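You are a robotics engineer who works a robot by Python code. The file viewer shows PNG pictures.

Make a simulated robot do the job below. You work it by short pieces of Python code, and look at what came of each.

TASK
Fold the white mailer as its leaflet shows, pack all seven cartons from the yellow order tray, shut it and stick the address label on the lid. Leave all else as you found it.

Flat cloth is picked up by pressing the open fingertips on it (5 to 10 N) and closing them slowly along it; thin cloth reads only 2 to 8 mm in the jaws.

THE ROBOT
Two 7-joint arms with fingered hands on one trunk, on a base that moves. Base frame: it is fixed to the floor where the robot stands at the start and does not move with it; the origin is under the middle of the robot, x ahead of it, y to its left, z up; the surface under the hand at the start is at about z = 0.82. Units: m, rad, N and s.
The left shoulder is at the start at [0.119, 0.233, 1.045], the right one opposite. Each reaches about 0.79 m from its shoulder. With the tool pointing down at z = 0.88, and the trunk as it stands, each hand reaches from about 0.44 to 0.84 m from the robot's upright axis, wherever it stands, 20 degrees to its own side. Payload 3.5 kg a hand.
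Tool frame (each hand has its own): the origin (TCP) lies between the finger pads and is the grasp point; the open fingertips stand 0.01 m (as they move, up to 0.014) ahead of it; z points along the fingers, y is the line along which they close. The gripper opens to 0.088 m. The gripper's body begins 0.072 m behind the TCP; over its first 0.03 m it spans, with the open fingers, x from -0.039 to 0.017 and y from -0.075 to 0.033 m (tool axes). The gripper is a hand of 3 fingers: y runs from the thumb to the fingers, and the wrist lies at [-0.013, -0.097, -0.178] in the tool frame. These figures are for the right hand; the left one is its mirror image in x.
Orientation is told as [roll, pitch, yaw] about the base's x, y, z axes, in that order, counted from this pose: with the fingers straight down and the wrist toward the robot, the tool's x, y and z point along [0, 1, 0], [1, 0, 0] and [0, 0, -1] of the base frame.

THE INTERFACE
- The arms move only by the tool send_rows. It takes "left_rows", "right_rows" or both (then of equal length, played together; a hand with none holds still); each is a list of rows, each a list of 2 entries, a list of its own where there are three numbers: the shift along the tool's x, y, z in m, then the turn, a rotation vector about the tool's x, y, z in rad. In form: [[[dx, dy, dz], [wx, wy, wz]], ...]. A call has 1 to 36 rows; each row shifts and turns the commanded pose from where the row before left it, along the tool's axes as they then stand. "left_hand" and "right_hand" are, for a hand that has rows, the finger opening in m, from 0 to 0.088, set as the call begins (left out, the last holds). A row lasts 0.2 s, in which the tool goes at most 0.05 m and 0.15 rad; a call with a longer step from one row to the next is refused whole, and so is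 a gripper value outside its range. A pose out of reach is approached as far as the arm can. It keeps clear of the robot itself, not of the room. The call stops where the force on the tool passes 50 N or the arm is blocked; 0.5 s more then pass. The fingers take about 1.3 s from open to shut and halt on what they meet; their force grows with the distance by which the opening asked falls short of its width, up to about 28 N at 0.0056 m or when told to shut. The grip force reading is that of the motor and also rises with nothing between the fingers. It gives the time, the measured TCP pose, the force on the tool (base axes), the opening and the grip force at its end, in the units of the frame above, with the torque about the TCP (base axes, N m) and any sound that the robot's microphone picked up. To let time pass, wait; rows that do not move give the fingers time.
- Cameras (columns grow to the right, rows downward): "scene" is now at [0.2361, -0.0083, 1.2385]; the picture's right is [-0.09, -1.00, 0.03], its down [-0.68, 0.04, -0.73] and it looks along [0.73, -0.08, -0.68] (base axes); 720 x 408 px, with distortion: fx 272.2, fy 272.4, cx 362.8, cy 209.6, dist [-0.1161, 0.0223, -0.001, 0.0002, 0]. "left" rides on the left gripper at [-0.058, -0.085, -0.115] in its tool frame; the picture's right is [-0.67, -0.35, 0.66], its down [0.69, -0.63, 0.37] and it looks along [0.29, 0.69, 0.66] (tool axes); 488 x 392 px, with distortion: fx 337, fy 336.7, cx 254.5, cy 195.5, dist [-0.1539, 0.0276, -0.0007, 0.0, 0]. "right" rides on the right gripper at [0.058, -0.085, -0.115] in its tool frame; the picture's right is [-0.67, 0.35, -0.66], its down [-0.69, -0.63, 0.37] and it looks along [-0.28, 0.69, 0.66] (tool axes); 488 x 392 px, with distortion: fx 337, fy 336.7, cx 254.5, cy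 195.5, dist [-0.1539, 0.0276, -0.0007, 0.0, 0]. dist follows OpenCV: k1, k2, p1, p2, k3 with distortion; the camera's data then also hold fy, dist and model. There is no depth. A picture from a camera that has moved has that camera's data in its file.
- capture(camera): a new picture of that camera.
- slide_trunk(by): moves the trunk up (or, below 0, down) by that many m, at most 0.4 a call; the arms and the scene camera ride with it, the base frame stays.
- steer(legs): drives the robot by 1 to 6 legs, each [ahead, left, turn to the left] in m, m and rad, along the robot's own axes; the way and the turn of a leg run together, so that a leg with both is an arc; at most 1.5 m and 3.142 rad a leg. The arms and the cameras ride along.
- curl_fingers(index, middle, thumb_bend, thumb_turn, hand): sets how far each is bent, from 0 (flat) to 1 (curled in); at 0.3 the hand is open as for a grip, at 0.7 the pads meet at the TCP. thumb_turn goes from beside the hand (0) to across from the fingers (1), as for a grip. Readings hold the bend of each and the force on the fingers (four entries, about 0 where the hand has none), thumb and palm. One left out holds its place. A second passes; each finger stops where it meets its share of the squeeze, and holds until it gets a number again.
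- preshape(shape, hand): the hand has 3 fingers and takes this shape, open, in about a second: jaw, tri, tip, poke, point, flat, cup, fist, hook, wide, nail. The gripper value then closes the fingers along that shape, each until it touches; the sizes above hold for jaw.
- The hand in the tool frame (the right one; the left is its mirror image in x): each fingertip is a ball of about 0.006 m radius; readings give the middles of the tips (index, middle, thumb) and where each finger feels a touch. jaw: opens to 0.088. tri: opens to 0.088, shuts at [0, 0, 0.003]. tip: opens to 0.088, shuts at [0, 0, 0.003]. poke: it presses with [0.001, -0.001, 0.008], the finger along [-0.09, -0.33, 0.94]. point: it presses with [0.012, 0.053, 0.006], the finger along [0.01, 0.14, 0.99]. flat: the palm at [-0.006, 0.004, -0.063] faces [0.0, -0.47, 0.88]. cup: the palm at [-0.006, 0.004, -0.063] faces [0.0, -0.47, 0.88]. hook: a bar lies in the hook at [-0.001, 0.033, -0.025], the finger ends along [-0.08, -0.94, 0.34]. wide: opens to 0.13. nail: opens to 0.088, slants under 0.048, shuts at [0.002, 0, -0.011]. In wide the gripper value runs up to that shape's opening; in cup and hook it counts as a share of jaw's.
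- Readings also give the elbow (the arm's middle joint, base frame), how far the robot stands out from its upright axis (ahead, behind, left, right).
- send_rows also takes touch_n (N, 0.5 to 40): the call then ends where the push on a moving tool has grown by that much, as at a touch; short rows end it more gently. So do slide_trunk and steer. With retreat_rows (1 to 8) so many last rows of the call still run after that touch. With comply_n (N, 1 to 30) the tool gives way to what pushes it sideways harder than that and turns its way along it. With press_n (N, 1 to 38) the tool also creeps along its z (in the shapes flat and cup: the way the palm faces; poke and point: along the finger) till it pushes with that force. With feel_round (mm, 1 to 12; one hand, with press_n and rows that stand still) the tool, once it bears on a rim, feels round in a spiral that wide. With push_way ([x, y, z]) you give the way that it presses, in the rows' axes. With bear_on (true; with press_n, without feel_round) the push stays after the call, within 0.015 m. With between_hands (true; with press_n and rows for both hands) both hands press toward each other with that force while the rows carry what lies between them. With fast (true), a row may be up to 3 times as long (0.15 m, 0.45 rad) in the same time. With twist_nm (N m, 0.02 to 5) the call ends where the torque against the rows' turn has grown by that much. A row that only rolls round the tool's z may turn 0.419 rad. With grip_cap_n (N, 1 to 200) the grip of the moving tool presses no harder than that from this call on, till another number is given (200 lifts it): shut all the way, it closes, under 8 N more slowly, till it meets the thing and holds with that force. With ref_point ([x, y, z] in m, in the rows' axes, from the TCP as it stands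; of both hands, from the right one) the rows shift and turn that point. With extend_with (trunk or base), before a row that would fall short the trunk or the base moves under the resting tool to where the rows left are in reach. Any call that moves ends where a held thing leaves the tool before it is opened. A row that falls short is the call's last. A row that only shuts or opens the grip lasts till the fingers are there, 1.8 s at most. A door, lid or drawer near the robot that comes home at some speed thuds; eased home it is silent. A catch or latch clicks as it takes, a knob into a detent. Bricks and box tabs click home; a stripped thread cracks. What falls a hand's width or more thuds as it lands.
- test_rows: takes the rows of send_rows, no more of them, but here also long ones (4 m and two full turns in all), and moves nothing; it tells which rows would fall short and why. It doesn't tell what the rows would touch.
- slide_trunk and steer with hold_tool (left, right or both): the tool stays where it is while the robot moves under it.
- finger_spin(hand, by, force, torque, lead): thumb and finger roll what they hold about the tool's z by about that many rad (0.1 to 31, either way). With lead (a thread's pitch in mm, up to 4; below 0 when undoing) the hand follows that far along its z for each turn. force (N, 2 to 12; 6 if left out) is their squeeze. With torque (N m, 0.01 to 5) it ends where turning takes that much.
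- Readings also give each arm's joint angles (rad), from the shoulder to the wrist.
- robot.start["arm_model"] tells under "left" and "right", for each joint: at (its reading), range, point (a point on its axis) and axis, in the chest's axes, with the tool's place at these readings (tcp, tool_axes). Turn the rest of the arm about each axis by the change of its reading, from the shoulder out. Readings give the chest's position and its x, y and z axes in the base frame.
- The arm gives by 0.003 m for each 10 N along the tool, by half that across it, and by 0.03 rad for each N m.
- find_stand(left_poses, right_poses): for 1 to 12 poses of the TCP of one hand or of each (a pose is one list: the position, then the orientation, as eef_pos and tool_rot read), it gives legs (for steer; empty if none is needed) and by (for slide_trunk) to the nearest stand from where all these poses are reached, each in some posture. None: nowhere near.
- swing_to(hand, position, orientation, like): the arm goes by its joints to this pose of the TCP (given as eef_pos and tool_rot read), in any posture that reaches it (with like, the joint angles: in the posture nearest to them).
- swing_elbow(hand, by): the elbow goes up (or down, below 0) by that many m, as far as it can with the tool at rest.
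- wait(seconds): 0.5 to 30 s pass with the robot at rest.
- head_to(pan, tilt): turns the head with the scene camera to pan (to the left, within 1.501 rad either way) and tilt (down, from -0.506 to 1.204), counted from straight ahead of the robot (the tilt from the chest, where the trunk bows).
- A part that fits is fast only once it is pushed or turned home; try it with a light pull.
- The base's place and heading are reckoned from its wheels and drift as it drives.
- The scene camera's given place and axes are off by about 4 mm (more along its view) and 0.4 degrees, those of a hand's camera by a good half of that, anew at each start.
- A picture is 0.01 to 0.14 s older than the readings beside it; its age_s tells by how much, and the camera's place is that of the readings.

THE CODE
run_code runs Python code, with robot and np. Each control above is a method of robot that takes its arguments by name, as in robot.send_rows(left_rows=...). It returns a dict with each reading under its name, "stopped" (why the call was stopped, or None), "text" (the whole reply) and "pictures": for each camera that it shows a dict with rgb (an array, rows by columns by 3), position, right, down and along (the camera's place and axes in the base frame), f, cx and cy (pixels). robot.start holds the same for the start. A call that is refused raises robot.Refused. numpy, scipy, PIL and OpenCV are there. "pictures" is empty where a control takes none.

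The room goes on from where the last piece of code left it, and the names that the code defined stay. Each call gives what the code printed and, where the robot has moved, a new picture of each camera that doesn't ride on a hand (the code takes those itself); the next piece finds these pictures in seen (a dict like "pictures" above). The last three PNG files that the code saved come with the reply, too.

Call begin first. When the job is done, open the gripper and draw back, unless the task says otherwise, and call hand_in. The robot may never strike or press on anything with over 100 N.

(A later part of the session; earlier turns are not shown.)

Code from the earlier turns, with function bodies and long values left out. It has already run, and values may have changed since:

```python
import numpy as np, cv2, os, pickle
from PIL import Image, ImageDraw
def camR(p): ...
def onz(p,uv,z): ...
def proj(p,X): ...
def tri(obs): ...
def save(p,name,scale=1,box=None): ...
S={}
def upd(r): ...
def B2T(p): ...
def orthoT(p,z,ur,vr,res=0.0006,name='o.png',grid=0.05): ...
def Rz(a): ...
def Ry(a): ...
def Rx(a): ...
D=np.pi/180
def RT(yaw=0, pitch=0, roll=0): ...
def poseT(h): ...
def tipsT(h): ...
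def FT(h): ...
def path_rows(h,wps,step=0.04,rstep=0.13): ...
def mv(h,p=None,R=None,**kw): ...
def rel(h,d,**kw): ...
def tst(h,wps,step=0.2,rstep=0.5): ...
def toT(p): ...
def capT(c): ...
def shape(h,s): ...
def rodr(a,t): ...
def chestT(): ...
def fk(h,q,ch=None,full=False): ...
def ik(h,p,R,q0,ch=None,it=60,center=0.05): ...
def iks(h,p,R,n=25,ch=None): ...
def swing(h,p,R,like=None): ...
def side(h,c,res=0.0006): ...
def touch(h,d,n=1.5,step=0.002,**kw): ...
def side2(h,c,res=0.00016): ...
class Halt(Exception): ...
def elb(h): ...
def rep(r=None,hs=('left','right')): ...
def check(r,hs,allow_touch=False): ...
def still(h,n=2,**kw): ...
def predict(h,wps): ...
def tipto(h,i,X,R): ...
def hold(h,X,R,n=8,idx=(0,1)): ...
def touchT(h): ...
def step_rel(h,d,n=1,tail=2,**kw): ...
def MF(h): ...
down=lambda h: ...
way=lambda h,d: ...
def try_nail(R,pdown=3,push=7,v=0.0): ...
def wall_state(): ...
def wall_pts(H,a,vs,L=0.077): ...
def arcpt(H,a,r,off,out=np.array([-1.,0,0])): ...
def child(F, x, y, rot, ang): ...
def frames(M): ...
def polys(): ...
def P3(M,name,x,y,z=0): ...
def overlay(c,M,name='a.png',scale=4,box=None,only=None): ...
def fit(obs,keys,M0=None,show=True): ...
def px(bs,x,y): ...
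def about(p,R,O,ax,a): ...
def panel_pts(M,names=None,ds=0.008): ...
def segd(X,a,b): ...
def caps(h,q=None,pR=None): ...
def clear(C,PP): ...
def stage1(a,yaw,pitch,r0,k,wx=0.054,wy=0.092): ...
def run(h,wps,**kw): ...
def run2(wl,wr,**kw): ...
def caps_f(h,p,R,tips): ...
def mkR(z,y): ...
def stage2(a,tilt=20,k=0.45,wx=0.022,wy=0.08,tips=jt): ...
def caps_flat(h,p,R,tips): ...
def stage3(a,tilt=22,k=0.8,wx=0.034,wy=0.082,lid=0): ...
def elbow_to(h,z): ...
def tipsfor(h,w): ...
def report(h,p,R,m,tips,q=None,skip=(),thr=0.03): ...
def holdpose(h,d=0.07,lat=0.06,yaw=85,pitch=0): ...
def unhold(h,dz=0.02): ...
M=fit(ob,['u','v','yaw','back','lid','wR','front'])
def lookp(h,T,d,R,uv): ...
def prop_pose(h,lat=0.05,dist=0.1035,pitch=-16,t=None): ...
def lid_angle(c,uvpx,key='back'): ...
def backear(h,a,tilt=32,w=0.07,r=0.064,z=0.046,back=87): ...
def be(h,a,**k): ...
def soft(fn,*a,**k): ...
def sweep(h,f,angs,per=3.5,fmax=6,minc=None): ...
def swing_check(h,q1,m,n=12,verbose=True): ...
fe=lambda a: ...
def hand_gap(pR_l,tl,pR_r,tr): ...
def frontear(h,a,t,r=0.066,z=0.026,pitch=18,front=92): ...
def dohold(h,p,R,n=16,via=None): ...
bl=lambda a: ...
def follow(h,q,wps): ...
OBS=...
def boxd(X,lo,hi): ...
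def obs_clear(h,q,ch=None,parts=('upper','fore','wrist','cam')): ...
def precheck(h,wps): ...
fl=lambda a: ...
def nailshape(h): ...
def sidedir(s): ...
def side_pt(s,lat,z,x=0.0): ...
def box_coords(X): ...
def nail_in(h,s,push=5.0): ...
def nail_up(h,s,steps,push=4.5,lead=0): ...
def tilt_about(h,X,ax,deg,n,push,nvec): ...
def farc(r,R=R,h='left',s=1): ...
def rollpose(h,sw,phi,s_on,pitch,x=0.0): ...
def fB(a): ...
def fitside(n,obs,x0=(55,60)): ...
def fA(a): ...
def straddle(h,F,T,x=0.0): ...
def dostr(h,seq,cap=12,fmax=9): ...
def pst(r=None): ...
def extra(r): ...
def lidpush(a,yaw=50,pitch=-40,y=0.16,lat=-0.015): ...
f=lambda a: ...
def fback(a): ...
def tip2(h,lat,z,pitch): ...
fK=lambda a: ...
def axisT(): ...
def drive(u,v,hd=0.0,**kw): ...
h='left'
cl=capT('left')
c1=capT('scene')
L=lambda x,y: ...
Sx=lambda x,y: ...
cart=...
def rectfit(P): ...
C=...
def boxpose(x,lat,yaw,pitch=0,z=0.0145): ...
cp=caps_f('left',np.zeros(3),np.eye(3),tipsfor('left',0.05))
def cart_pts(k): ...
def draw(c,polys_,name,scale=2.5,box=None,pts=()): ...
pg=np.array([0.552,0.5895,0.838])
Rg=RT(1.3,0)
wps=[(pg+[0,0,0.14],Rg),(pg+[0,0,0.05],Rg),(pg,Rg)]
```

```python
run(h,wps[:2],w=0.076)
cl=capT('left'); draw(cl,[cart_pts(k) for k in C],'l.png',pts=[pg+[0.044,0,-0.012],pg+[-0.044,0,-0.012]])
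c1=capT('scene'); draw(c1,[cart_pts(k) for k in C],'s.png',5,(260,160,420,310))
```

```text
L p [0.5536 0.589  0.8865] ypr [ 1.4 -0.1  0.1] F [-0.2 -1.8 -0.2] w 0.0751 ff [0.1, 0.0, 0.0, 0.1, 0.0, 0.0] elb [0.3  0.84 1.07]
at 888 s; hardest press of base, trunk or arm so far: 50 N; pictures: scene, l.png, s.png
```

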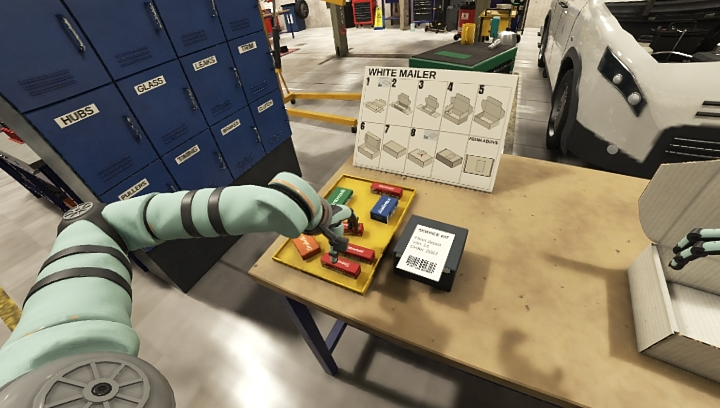

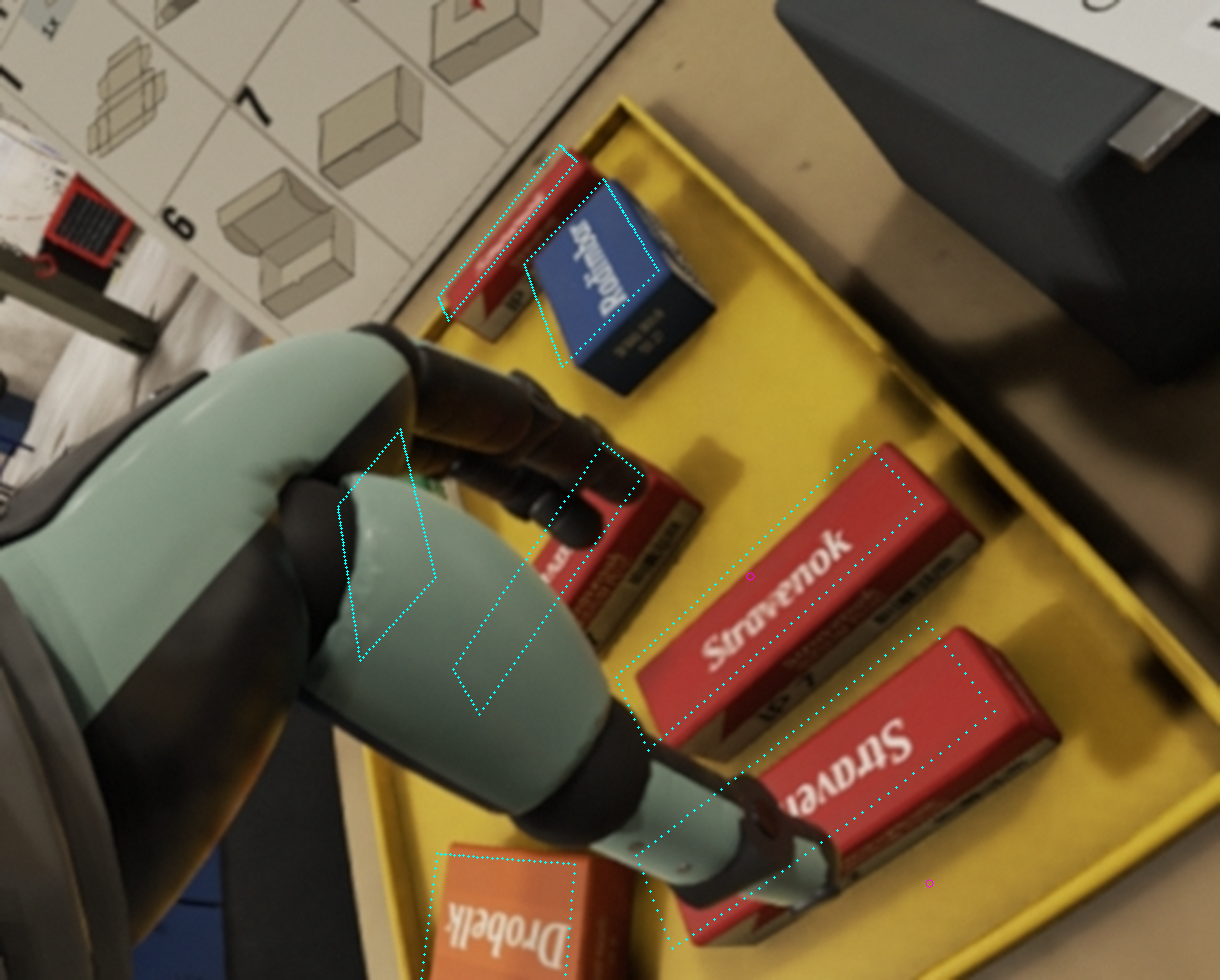

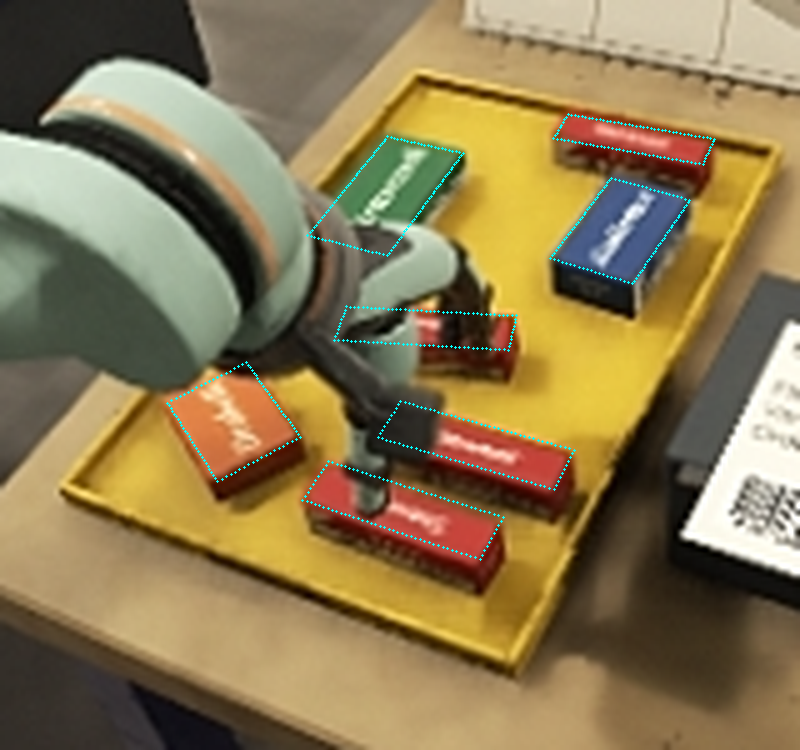

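```python
def grab(h,pg,Rg,cap=8,wexp=None):
    mv(h,pg+[0,0,0.028],Rg,quiet=True)
    r=mv(h,pg,Rg,step=0.006,touch_n=4,quiet=True)
    if r['stopped']: rep(r,(h,)); raise Halt('touched on the way down')
    r=still(h,7,**{h+'_hand':0.0},grip_cap_n=cap); rep(r,(h,))
    if wexp and abs(S[h+'_gripper_width']-wexp)>0.007: raise Halt('width')
    mv(h,pg+[0,0,0.02],Rg,step=0.008,quiet=True); r=mv(h,pg+[0,0,0.15],Rg,step=0.03); return r
pg=np.array([0.550,0.587,0.8378])
grab(h,pg,Rg,9,0.043)
save(capT('left'),'l.png',2)
```

```text
L p [0.5508 0.5867 0.8381] ypr [ 1.4  0.4 -0.1] F [ 0.1 -0.7  0.2] w 0.0424 ff [5.7, 2.8, 0.0, 0.0, 8.3, 0.0] elb [0.29 0.84 1.04]
   >> left_mean force: [0.04, -0.03, -0.2]
   >> left_touch: [[-0.0053, 0.0219, 0.0032], [0.0095, 0.0234, 0.003], [-0.0001, -0.0255, 0.0026]]
   >> right_mean force: [0.09, 0.02, 0.11]
L p [0.5493 0.5868 0.9882] ypr [ 1.4 -0.1  0.1] F [ 0.9  0.  -0.9] w 0.0424 ff [5.5, 2.8, 0.1, 0.0, 8.4, 0.0] elb [0.3  0.84 1.12]
   >> left_touch: [[-0.0054, 0.0215, 0.0028], [0.0087, 0.022, 0.0031], [-0.0001, -0.026, 0.0032]]
at 899 s; hardest press of base, trunk or arm so far: 50 N; pictures: scene, l.png
```

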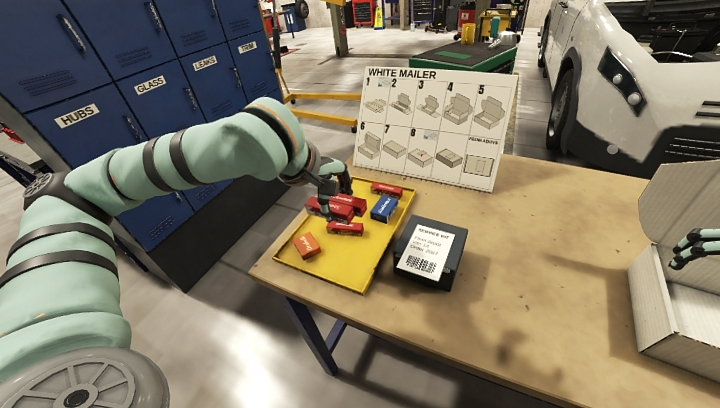

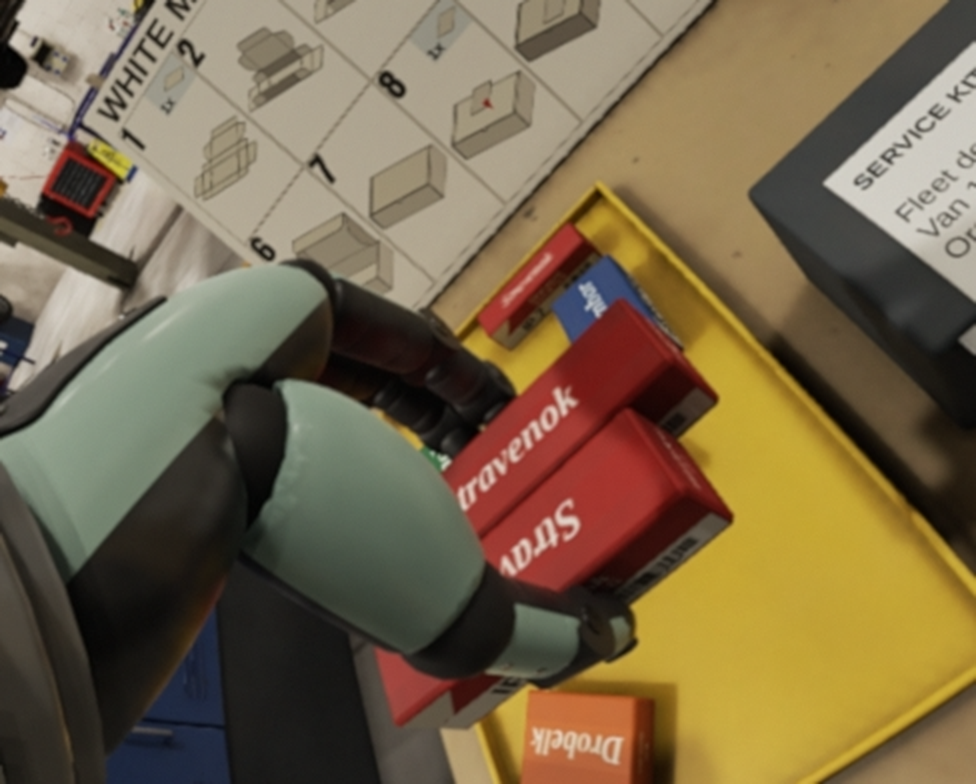

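```python
upd(robot.head_to(pan=0.1,tilt=0.5))
drive(0.07,-0.16)
p,R=boxpose(-0.035,0.045,0,0,0.13)
print(predict(h,[(p+[0,0,0.03],R)]))
mv(h,p+[0,0,0.03],R)
c=capT('scene'); cl=capT('left'); cr=capT('right')
bs=overlay(c,M,'a.png'); HB=overlay(cl,M,'b.png')
```

```text
axis [ 0.0704 -0.1617  0.002 ] None []
{'elb': array([0.42, 0.24, 1.09]), 'zmin': np.float64(1.087), 'margin': 0.27, 'err': np.float64(0.0), 'q': array([ 1.48,  0.95, -0.9 ,  2.01,  1.65, -1.96,  1.84])}
L p [ 0.6025 -0.0476  0.9823] ypr [-3.9  0.1  0.5] F [-0.8 -0.3 -1.4] w 0.0424 ff [5.4, 2.9, 0.0, 0.0, 8.3, 0.0] elb [0.42 0.24 1.1 ]
   >> left_touch: [[-0.0046, 0.0214, 0.0031], [0.0093, 0.0232, 0.003], [0.0001, -0.0267, 0.003]]
at 907 s; hardest press of base, trunk or arm so far: 50 N; pictures: scene, a.png, b.png
```

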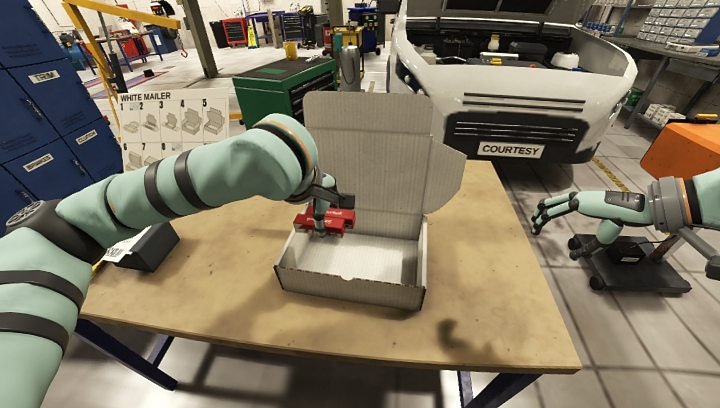

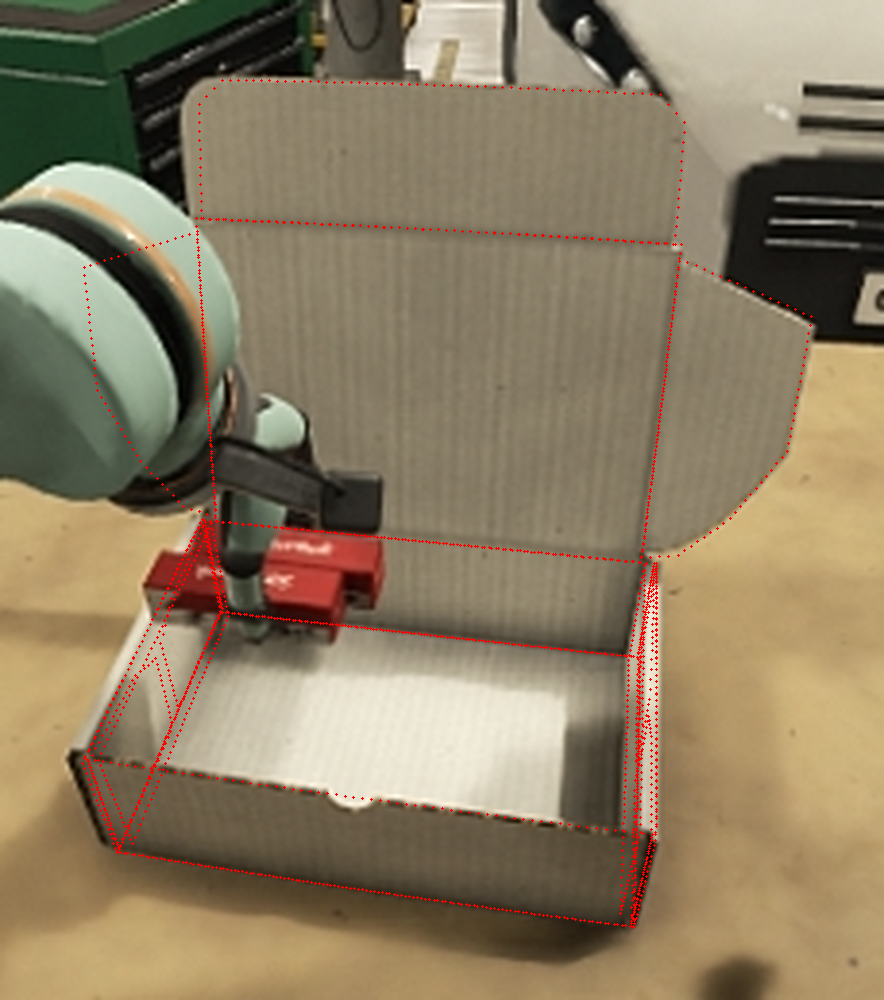

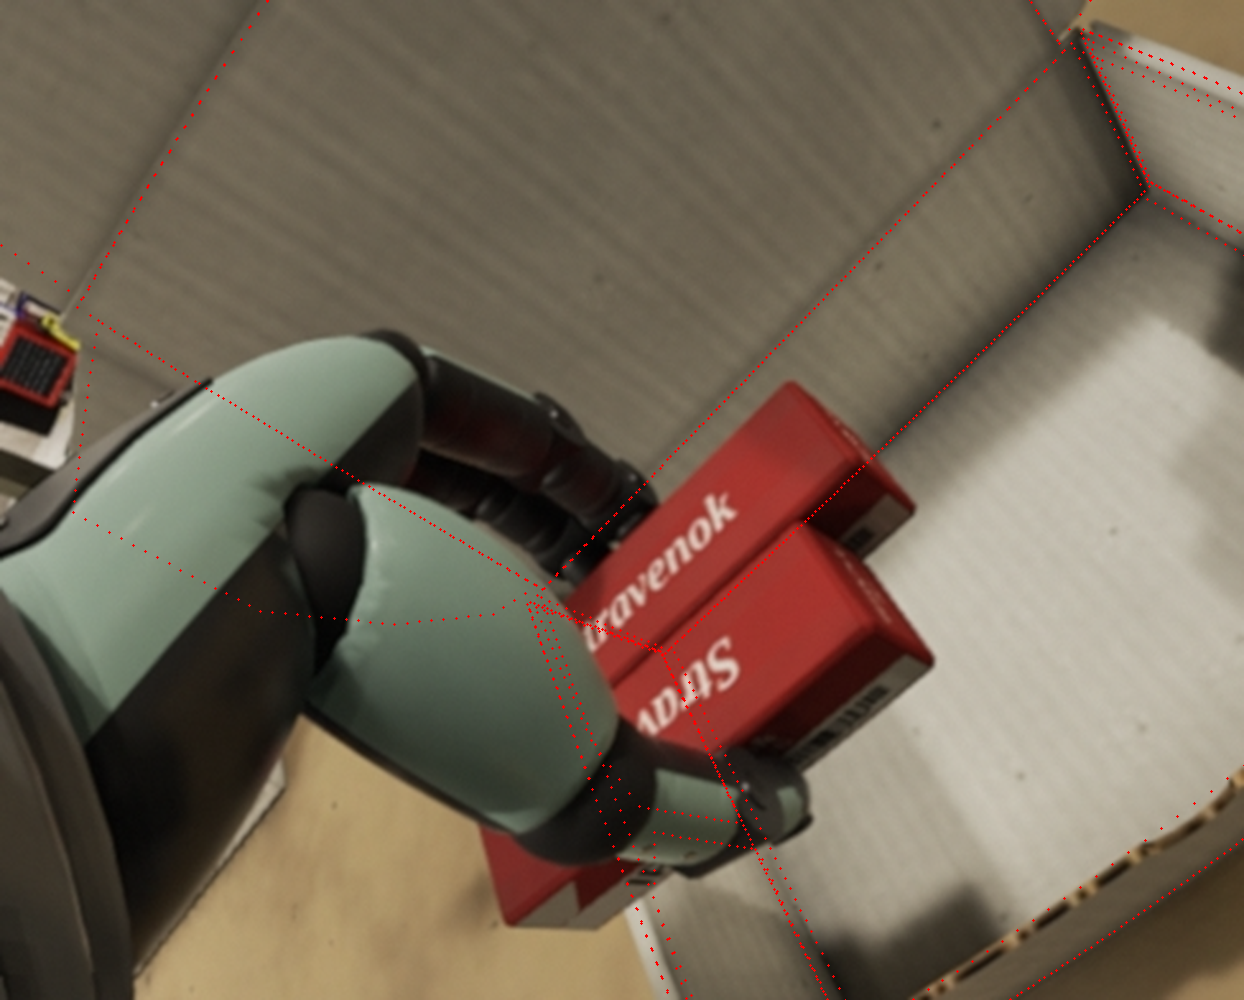

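```python
M['v']=-0.090
def place(h,x,lat,R,zt,wopen):
    p=P3(M,'base',x,lat,0); p[2]=zt
    run(h,[(p+[0,0,0.13],R),(p+[0,0,0.06],R)],step=0.03,quiet=True); mv(h,p+[0,0,0.012],R,step=0.016,quiet=True)
    F0=FT(h)
    r=mv(h,p+[0,0,-0.005],R,step=0.003,touch_n=2.0,quiet=True); print('down at',poseT(h)[0][2].round(4),r['stopped'] is not None,FT(h).round(1))
    r=soft(still,h,4,**{h+'_hand':wopen}); print(extra(r))
    pp=poseT(h)[0]; soft(mv,h,pp+[0,0,0.03],R,step=0.01,quiet=True); mv(h,pp+[0,0,0.155],R,quiet=True)
place(h,-0.033,0.045,RT(M['yaw'],0),0.8368,0.056)
c=capT('scene'); save(c,'s.png',5,(260,200,440,320)); save(capT('left'),'l.png',2)
```

```text
down at 0.8367 True [-0.1  0.1  0.4]
[]
at 919 s; hardest press of base, trunk or arm so far: 50 N; pictures: scene, s.png, l.png
```

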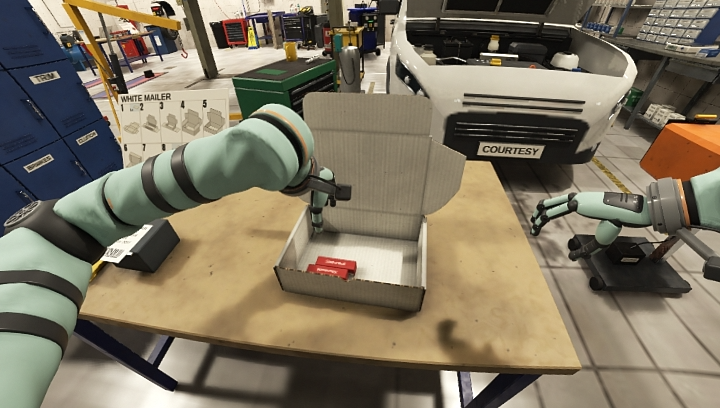

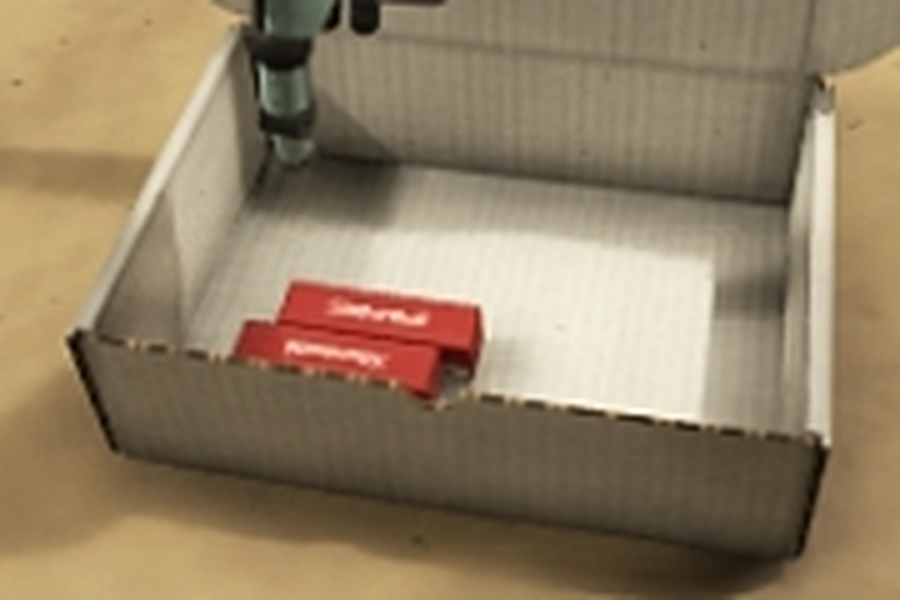

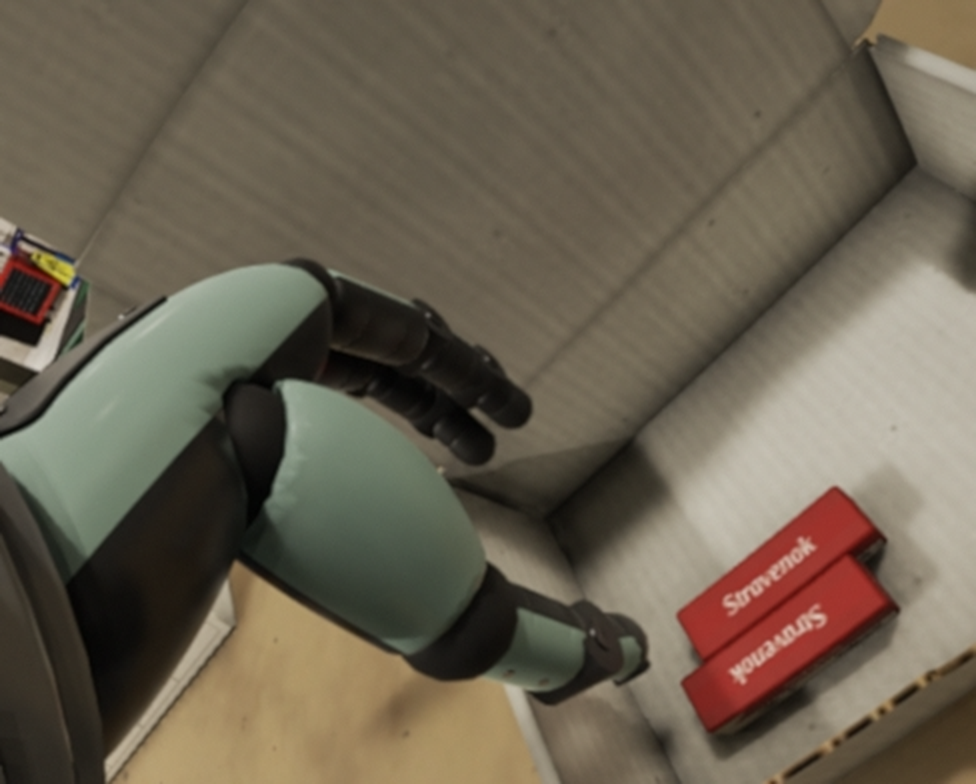

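```python
for k in('R1','R2'): C.pop(k)
for k in C: C[k]['c']=(C[k]['c'][0]-0.001,C[k]['c'][1]-0.002)
def gpose(k,yaw,roll=0):
    d=C[k]; return np.array([*d['c'],max(d['top']-0.0125,0.8355)]),RT(yaw,0)@Ry(roll*D)
def hover(k,yaw,ax_,roll=0,w=None):
    drive(*ax_)
    pg,Rg=gpose(k,yaw,roll); wps=[(pg+[0,0,0.15],Rg),(pg+[0,0,0.05],Rg),(pg,Rg)]
    pr=predict(h,wps); print(pr,obs_clear(h,pr['q']))
    if pr['margin']<0.05 or pr['err']>0.002 or pr['q'][3]<0.55: raise Halt('plan')
    run(h,wps[:2],w=w or C[k]['W']+0.022)
    cl=capT('left'); draw(cl,[cart_pts(k) for k in C],'l.png',2.2)
    return pg,Rg,cl
pg,Rg,cl=hover('R3',16,(0.076,0.36))
```

```text
axis [0.0703 0.3596 0.    ] None []
{'elb': array([0.34, 0.84, 1.03]), 'zmin': np.float64(1.031), 'margin': 0.49, 'err': np.float64(0.0), 'q': array([ 1.01,  1.19, -0.89,  1.97,  1.2 , -1.6 ,  1.79])} (0.048, 'cam', 'printer')
L p [0.6253 0.6356 0.8867] ypr [16.1  0.1 -0. ] F [0.1 0.6 0. ] w 0.0437 ff [0.1, 0.1, 0.1, 0.1, 0.0, 0.1] elb [0.34 0.84 1.06]
at 925 s; hardest press of base, trunk or arm so far: 50 N; pictures: scene, l.png
```

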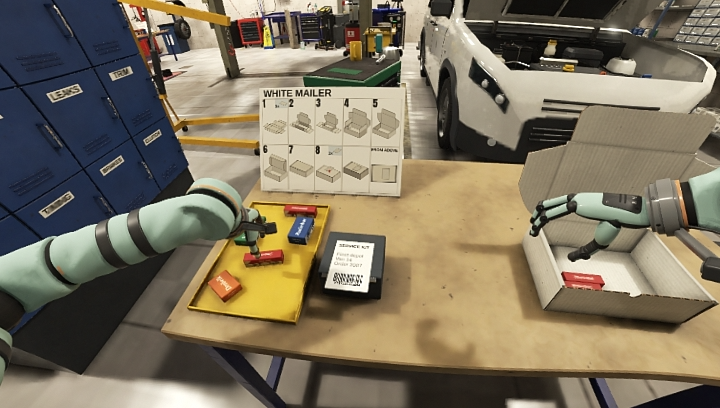

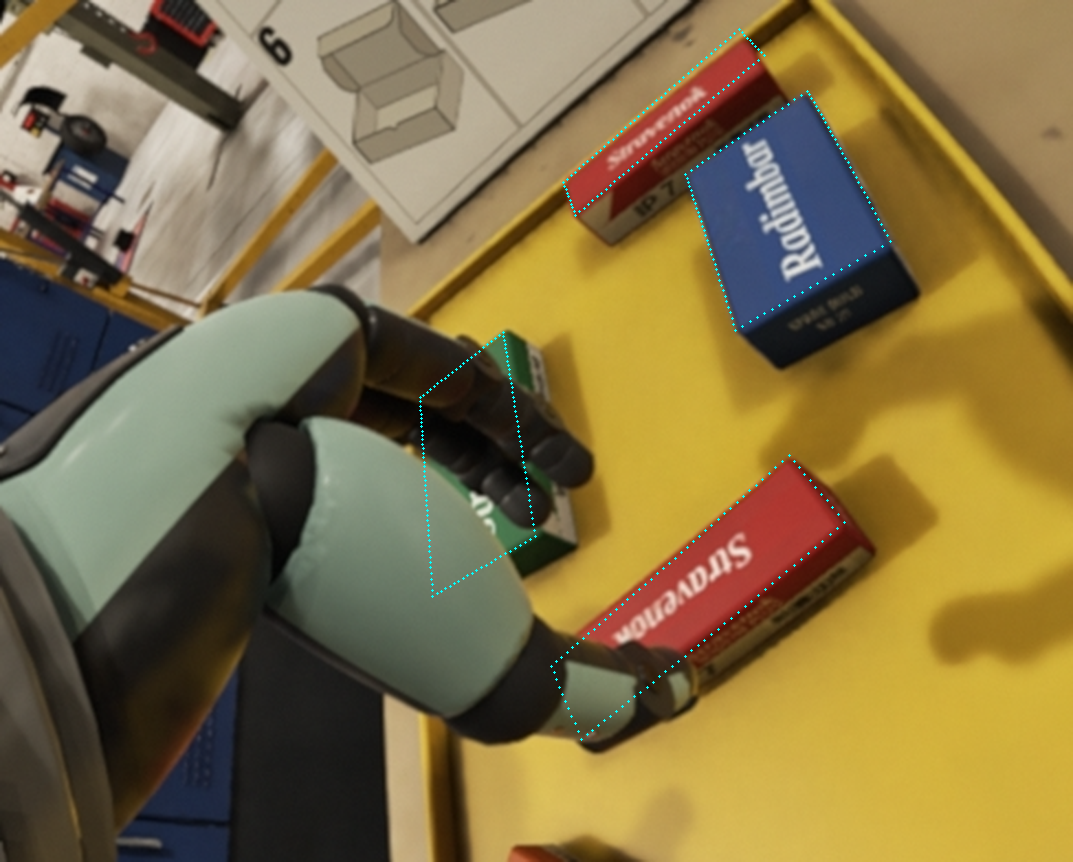

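```python
def carry(x,lat,R,zt,wopen,axv=-0.2,axu=0.07):
    # keep the load high and nearer than the lid while driving
    p,R0_=poseT(h); a=axisT()
    tgt=P3(M,'base',x,lat,0); off=np.array([min(tgt[0],0.62)-axu+a[0],tgt[1]-axv+a[1],1.0])
    pr=predict(h,[(off,R)]); print(pr)
    if pr['margin']<0.05 or pr['err']>0.002 or pr['q'][3]<0.55: raise Halt('plan')
    mv(h,off,R,quiet=True); w0=S[h+'_gripper_width']
    drive(axu,axv)
    if abs(S[h+'_gripper_width']-w0)>0.003: raise Halt('lost?')
    pp=tgt.copy(); pp[2]=zt; pr=predict(h,[(pp+[0,0,0.13],R),(pp,R)]); print(pr,obs_clear(h,pr['q']),report(h,pp,R,M,tipsfor(h,wopen),pr['q'],skip=('base',),thr=0.015))
    if pr['margin']<0.05 or pr['err']>0.002 or pr['q'][3]<0.55: raise Halt('plan')
    place(h,x,lat,R,zt,wopen)
    c=capT('scene'); overlay(c,M,'a.png',scale=3.5,box=(230,170,500,340)); save(capT('left'),'b.png',2)
grab(h,pg,Rg,8,0.021); C.pop('R3')
carry(-0.042,-0.053,RT(M['yaw'],0),0.8365,0.033,axv=-0.25)
pg,Rg,cl=hover('R4',3.5,(0.14,0.36),w=0.038)
```

```text
L p [0.6263 0.634  0.839 ] ypr [16.1  0.1 -0. ] F [ 0.5 -0.  -0.1] w 0.0202 ff [5.0, 2.0, 0.1, 0.0, 6.8, 0.0] elb [0.34 0.84 1.03]
   >> left_mean force: [0.17, -0.05, 0.19]
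   >> left_touch: [[-0.0047, 0.0117, 0.0029], [0.0095, 0.012, 0.0028], [-0.0005, -0.0133, 0.0023]]
   >> right_mean force: [0.05, -0.02, -0.06]
L p [0.6291 0.6357 0.9873] ypr [16.   0.1  0.1] F [ 0.   0.  -0.6] w 0.0205 ff [5.4, 2.4, 0.0, 0.1, 7.7, 0.0] elb [0.35 0.84 1.11]
   >> left_touch: [[-0.0051, 0.0113, 0.0029], [0.0092, 0.0111, 0.0017], [-0.0007, -0.0133, 0.0016]]
{'elb': array([0.42, 0.76, 1.11]), 'zmin': np.float64(1.106), 'margin': 0.44, 'err': np.float64(0.0), 'q': array([ 1.52,  0.98, -0.91,  2.06,  1.72, -2.  ,  1.91])}
axis [ 0.0741 -0.2417 -0.005 ] None []
{'elb': array([0.41, 0.15, 1.  ]), 'zmin': np.float64(1.002), 'margin': 0.42, 'err': np.float64(0.0), 'q': array([ 1.19,  0.87, -1.05,  2.04,  1.19, -1.76,  1.85])} (0.108, 'wrist', 'table') {'flange': (0.013, 'front'), 'thb': (0.003, 'front'), 'tht': (0.009, 'front')}
down at 0.8372 True [-0.6 -0.3  0.1]
[]
axis [ 0.1368  0.3517 -0.006 ] None []
{'elb': array([0.46, 0.77, 1.01]), 'zmin': np.float64(1.011), 'margin': 0.53, 'err': np.float64(0.0), 'q': array([ 1.14,  0.94, -0.85,  1.49,  1.19, -1.37,  1.24])} (0.042, 'cam', 'printer')
L p [0.7895 0.5954 0.8845] ypr [ 3.3 -0.1  0. ] F [ 0.4 -0.3 -0.4] w 0.0381 ff [0.0, 0.0, 0.1, 0.0, 0.0, 0.1] elb [0.46 0.77 1.04]
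at 951 s; hardest press of base, trunk or arm so far: 50 N; pictures: scene, a.png, b.png, l.png
```

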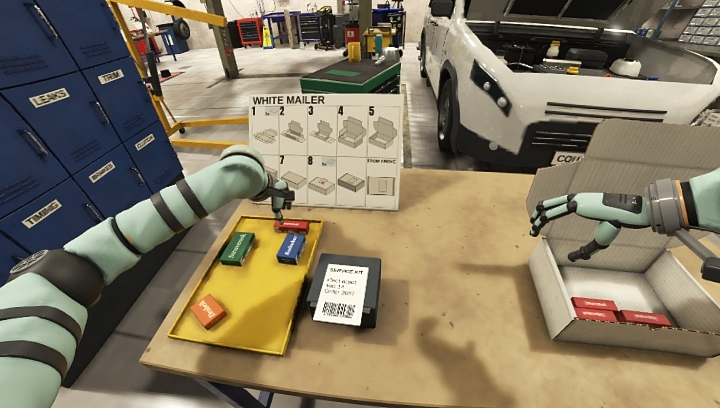

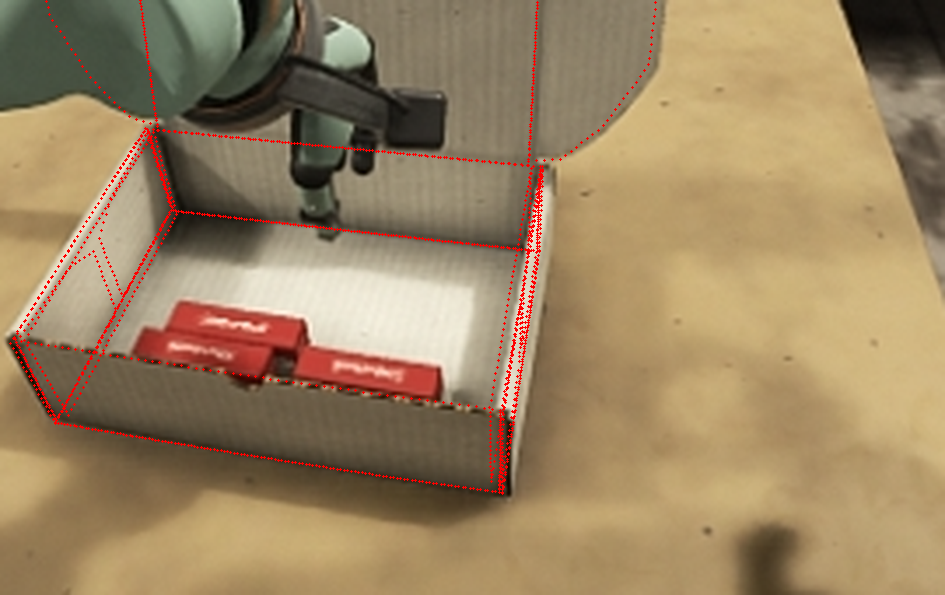

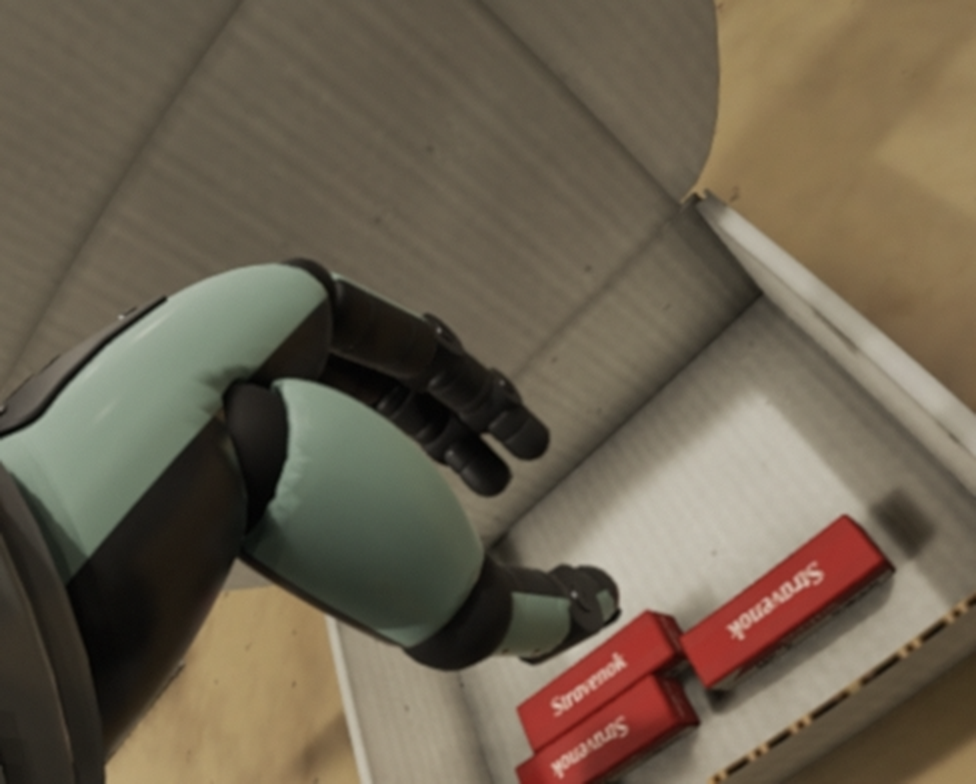

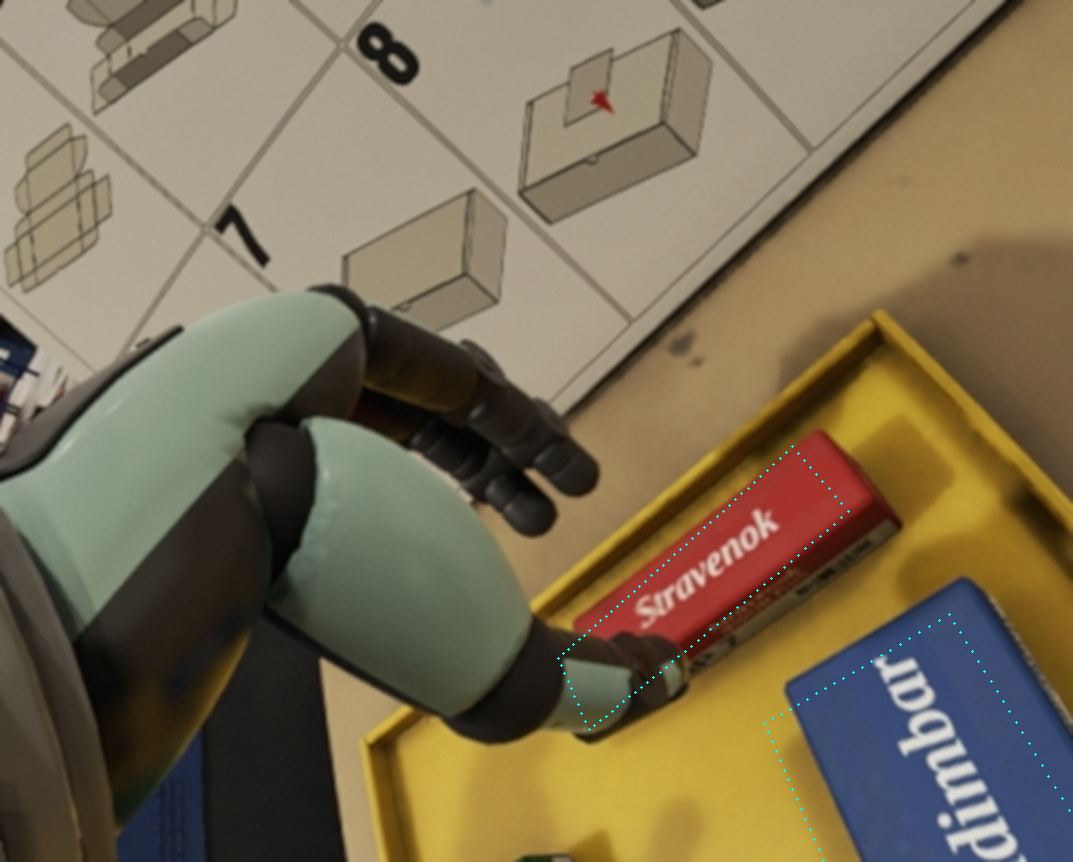

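```python
Lq=lambda x,y:((x+0.5)/2.2-0.5,(y+0.5)/2.2-0.5)
def offs(pairs):
    d=[]
    for k,uv in pairs:
        X=onz(cl,Lq(*uv),C[k]['top']); P=np.array(cart_pts(k)); d.append((X-P[np.argmin(np.linalg.norm(P-X,axis=1))])[:2])
    print(np.array(d)); return np.mean(d,0)
d=offs([('R4',(820,429)),('blue',(785,686)),('blue',(967,575))])
for k in C: C[k]['c']=tuple(np.array(C[k]['c'])+d)
pg,Rg=gpose('R4',3.5)
grab(h,pg,Rg,8,0.021); C.pop('R4')
M['v']=-0.093
carry(-0.003,-0.055,RT(M['yaw'],0),0.8365,0.031,axv=-0.25)
pg,Rg,cl=hover('orange',-31,(0.05,0.40))
```

```text
[[-0.0012 -0.0076]
 [ 0.004  -0.0081]
 [ 0.004  -0.0072]]
L p [0.7913 0.589  0.8405] ypr [ 3.7  0.2 -0.1] F [ 0.4 -0.3  2.3] w 0.0197 ff [4.8, 3.2, 0.0, 0.0, 10.7, 0.0] elb [0.46 0.77 1.02]
   >> left_mean force: [0.28, 0.41, 2.62]
   >> left_touch: [[-0.0052, 0.0109, 0.0032], [0.0083, 0.0122, 0.003], [-0.0004, -0.0135, 0.0012]]
   >> right_mean force: [0.07, 0.02, -0.02]
L p [0.793  0.5881 0.9888] ypr [ 3.6 -0.2  0. ] F [ 1.   1.1 -0.9] w 0.0191 ff [3.5, 2.5, 0.0, 0.1, 5.9, 0.0] elb [0.48 0.77 1.09]
   >> left_touch: [[-0.0046, 0.0115, 0.0027], [0.0092, 0.0105, 0.0026], [-0.0003, -0.0126, 0.003]]
{'elb': array([0.5 , 0.73, 1.1 ]), 'zmin': np.float64(1.087), 'margin': 0.59, 'err': np.float64(0.0), 'q': array([ 1.54,  0.94, -0.92,  1.92,  1.67, -1.94,  1.79])}
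axis [ 0.0731 -0.2402 -0.004 ] None []
{'elb': array([0.42, 0.14, 1.  ]), 'zmin': np.float64(1.005), 'margin': 0.59, 'err': np.float64(0.0), 'q': array([ 1.23,  0.81, -1.05,  1.88,  1.17, -1.68,  1.73])} (0.106, 'wrist', 'table') {}
down at 0.8385 True [ 0.8 -1.3  0. ]
[]
axis [ 0.0558  0.3978 -0.003 ] None []
{'elb': array([0.24, 0.91, 1.03]), 'zmin': np.float64(1.027), 'margin': 0.43, 'err': np.float64(0.0), 'q': array([ 0.61,  1.35, -0.51,  2.02,  1.49, -1.07,  0.52])} (0.07, 'wrist', 'tray')
L p [0.5522 0.6875 0.8828] ypr [-30.9  -0.1  -0.1] F [0.4 0.9 0.8] w 0.0636 ff [0.0, 0.0, 0.0, 0.1, 0.1, 0.1] elb [0.25 0.92 1.06]
at 978 s; hardest press of base, trunk or arm so far: 50 N; pictures: scene, a.png, b.png, l.png
```

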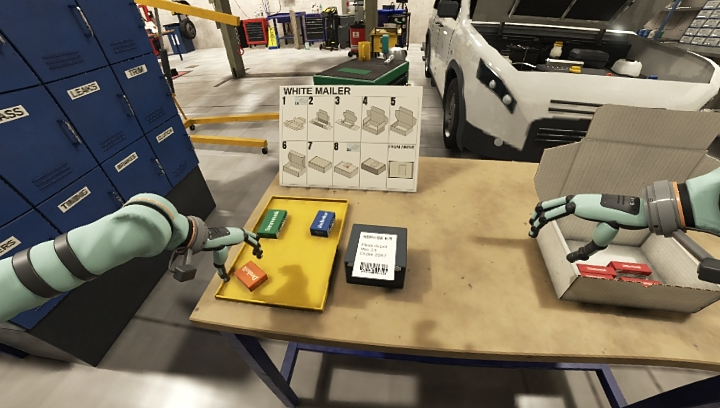

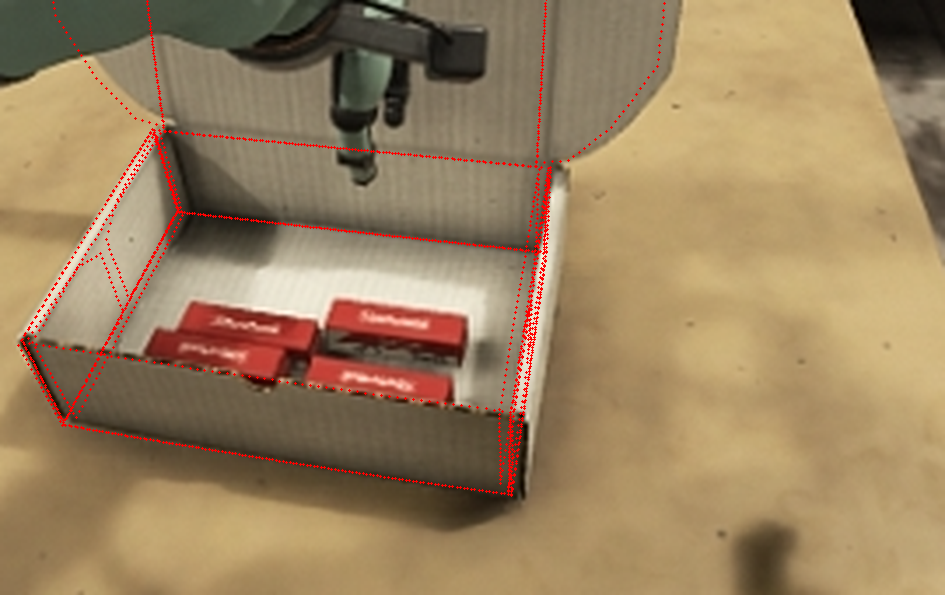

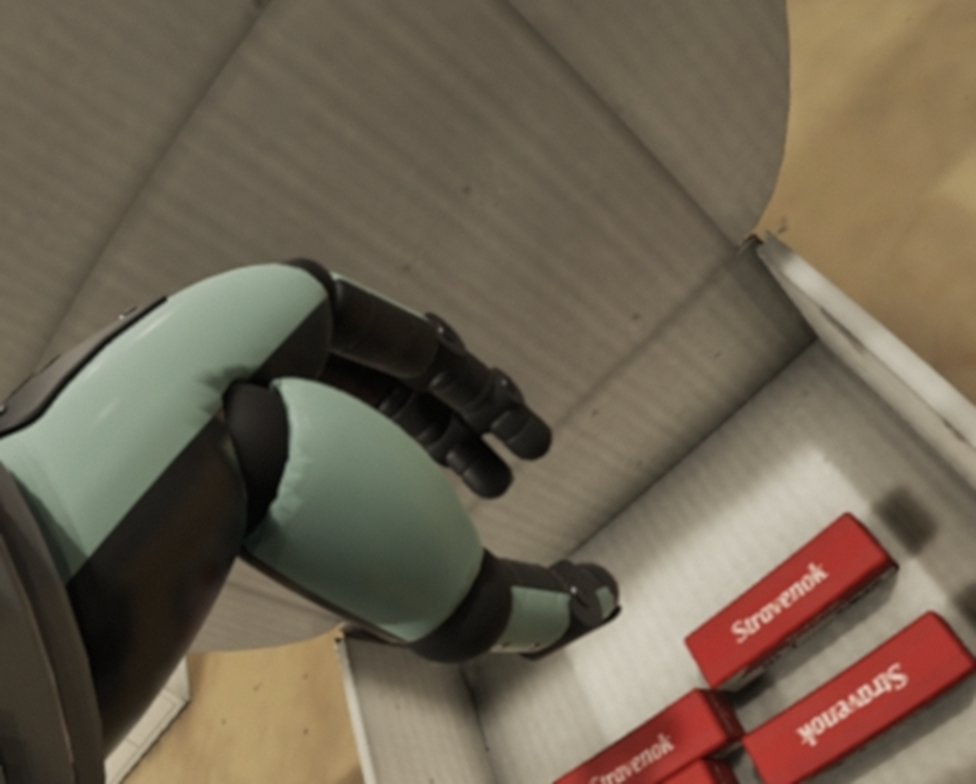

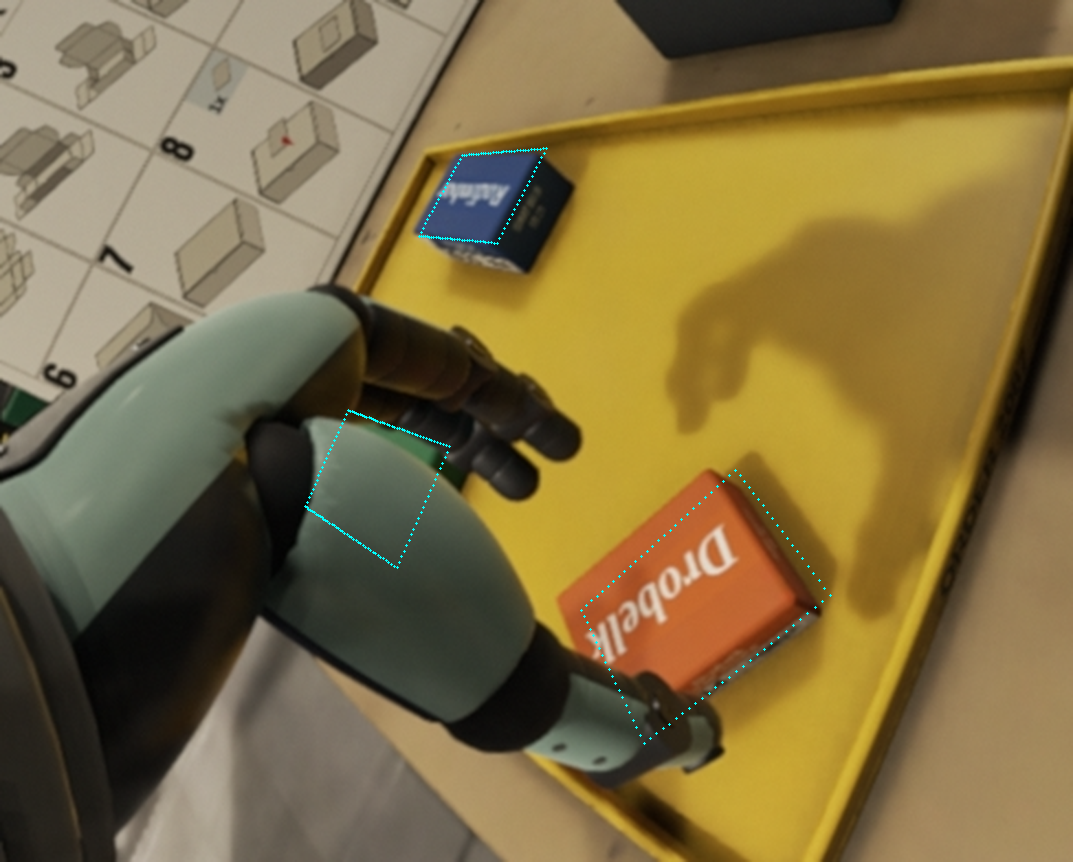

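```python
d=offs([('orange',(709,467)),('orange',(556,601)),('orange',(806,600))])
C['orange']['c']=tuple(np.array(C['orange']['c'])+d)
pg,Rg=gpose('orange',-31,8)
grab(h,pg,Rg,8,0.040); C.pop('orange')
M['v']=-0.096
Rb=RT(M['yaw']-90,0)@Ry(8*D)
carry(0.047,-0.070,Rb,0.8342,0.051,axv=-0.24,axu=0.11)
pg,Rg,cl=hover('blue',-94,(0.13,0.45),roll=8)
```

```text
[[0.0079 0.0012]
 [0.0099 0.0012]
 [0.0047 0.0028]]
L p [0.5596 0.6847 0.8345] ypr [-31.4  -0.2   8.1] F [0.9 0.2 1.5] w 0.0392 ff [5.6, 3.4, 0.0, 0.0, 7.9, 0.0] elb [0.25 0.92 1.03]
   >> left_mean force: [0.25, -0.24, 0.9]
   >> left_touch: [[-0.0058, 0.0217, 0.0054], [0.0097, 0.0214, 0.0029], [-0.0003, -0.0245, 0.003]]
   >> right_mean force: [-0.03, 0.01, 0.1]
L p [0.5591 0.6873 0.9855] ypr [-30.9   0.3   7.8] F [0.3 0.3 0.1] w 0.0389 ff [4.7, 3.4, 0.0, 0.1, 8.0, 0.1] elb [0.26 0.92 1.11]
   >> left_touch: [[-0.005, 0.02, 0.003], [0.0092, 0.0205, 0.0025], [0.0013, -0.0249, 0.0021]]
{'elb': array([0.41, 0.78, 1.06]), 'zmin': np.float64(1.055), 'margin': 0.44, 'err': np.float64(0.0), 'q': array([ 1.36,  0.85, -0.66,  1.73,  2.2 , -1.69, -0.07])}
axis [ 0.1091 -0.2317  0.006 ] None []
{'elb': array([0.45, 0.1 , 0.96]), 'zmin': np.float64(0.962), 'margin': 0.7, 'err': np.float64(0.0), 'q': array([ 1.13,  0.61, -0.68,  1.4 ,  1.89, -1.53, -0.49])} (0.069, 'upper', 'table') {}
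down at 0.8342 True [0.3 0.7 0.5]
[]
axis [ 0.1364  0.4313 -0.01  ] None []
{'elb': array([0.47, 0.8 , 0.97]), 'zmin': np.float64(0.973), 'margin': 0.57, 'err': np.float64(0.0), 'q': array([ 1.09,  0.74, -0.61,  1.36,  2.02, -1.59, -0.61])} (0.056, 'upper', 'tray')
L p [0.7207 0.5651 0.8898] ypr [-94.1   0.1   8.1] F [0.4 0.7 0.3] w 0.0644 ff [0.1, 0.1, 0.0, 0.1, 0.0, 0.1] elb [0.48 0.82 1.  ]
at 1006 s; hardest press of base, trunk or arm so far: 50 N; pictures: scene, a.png, b.png, l.png
```

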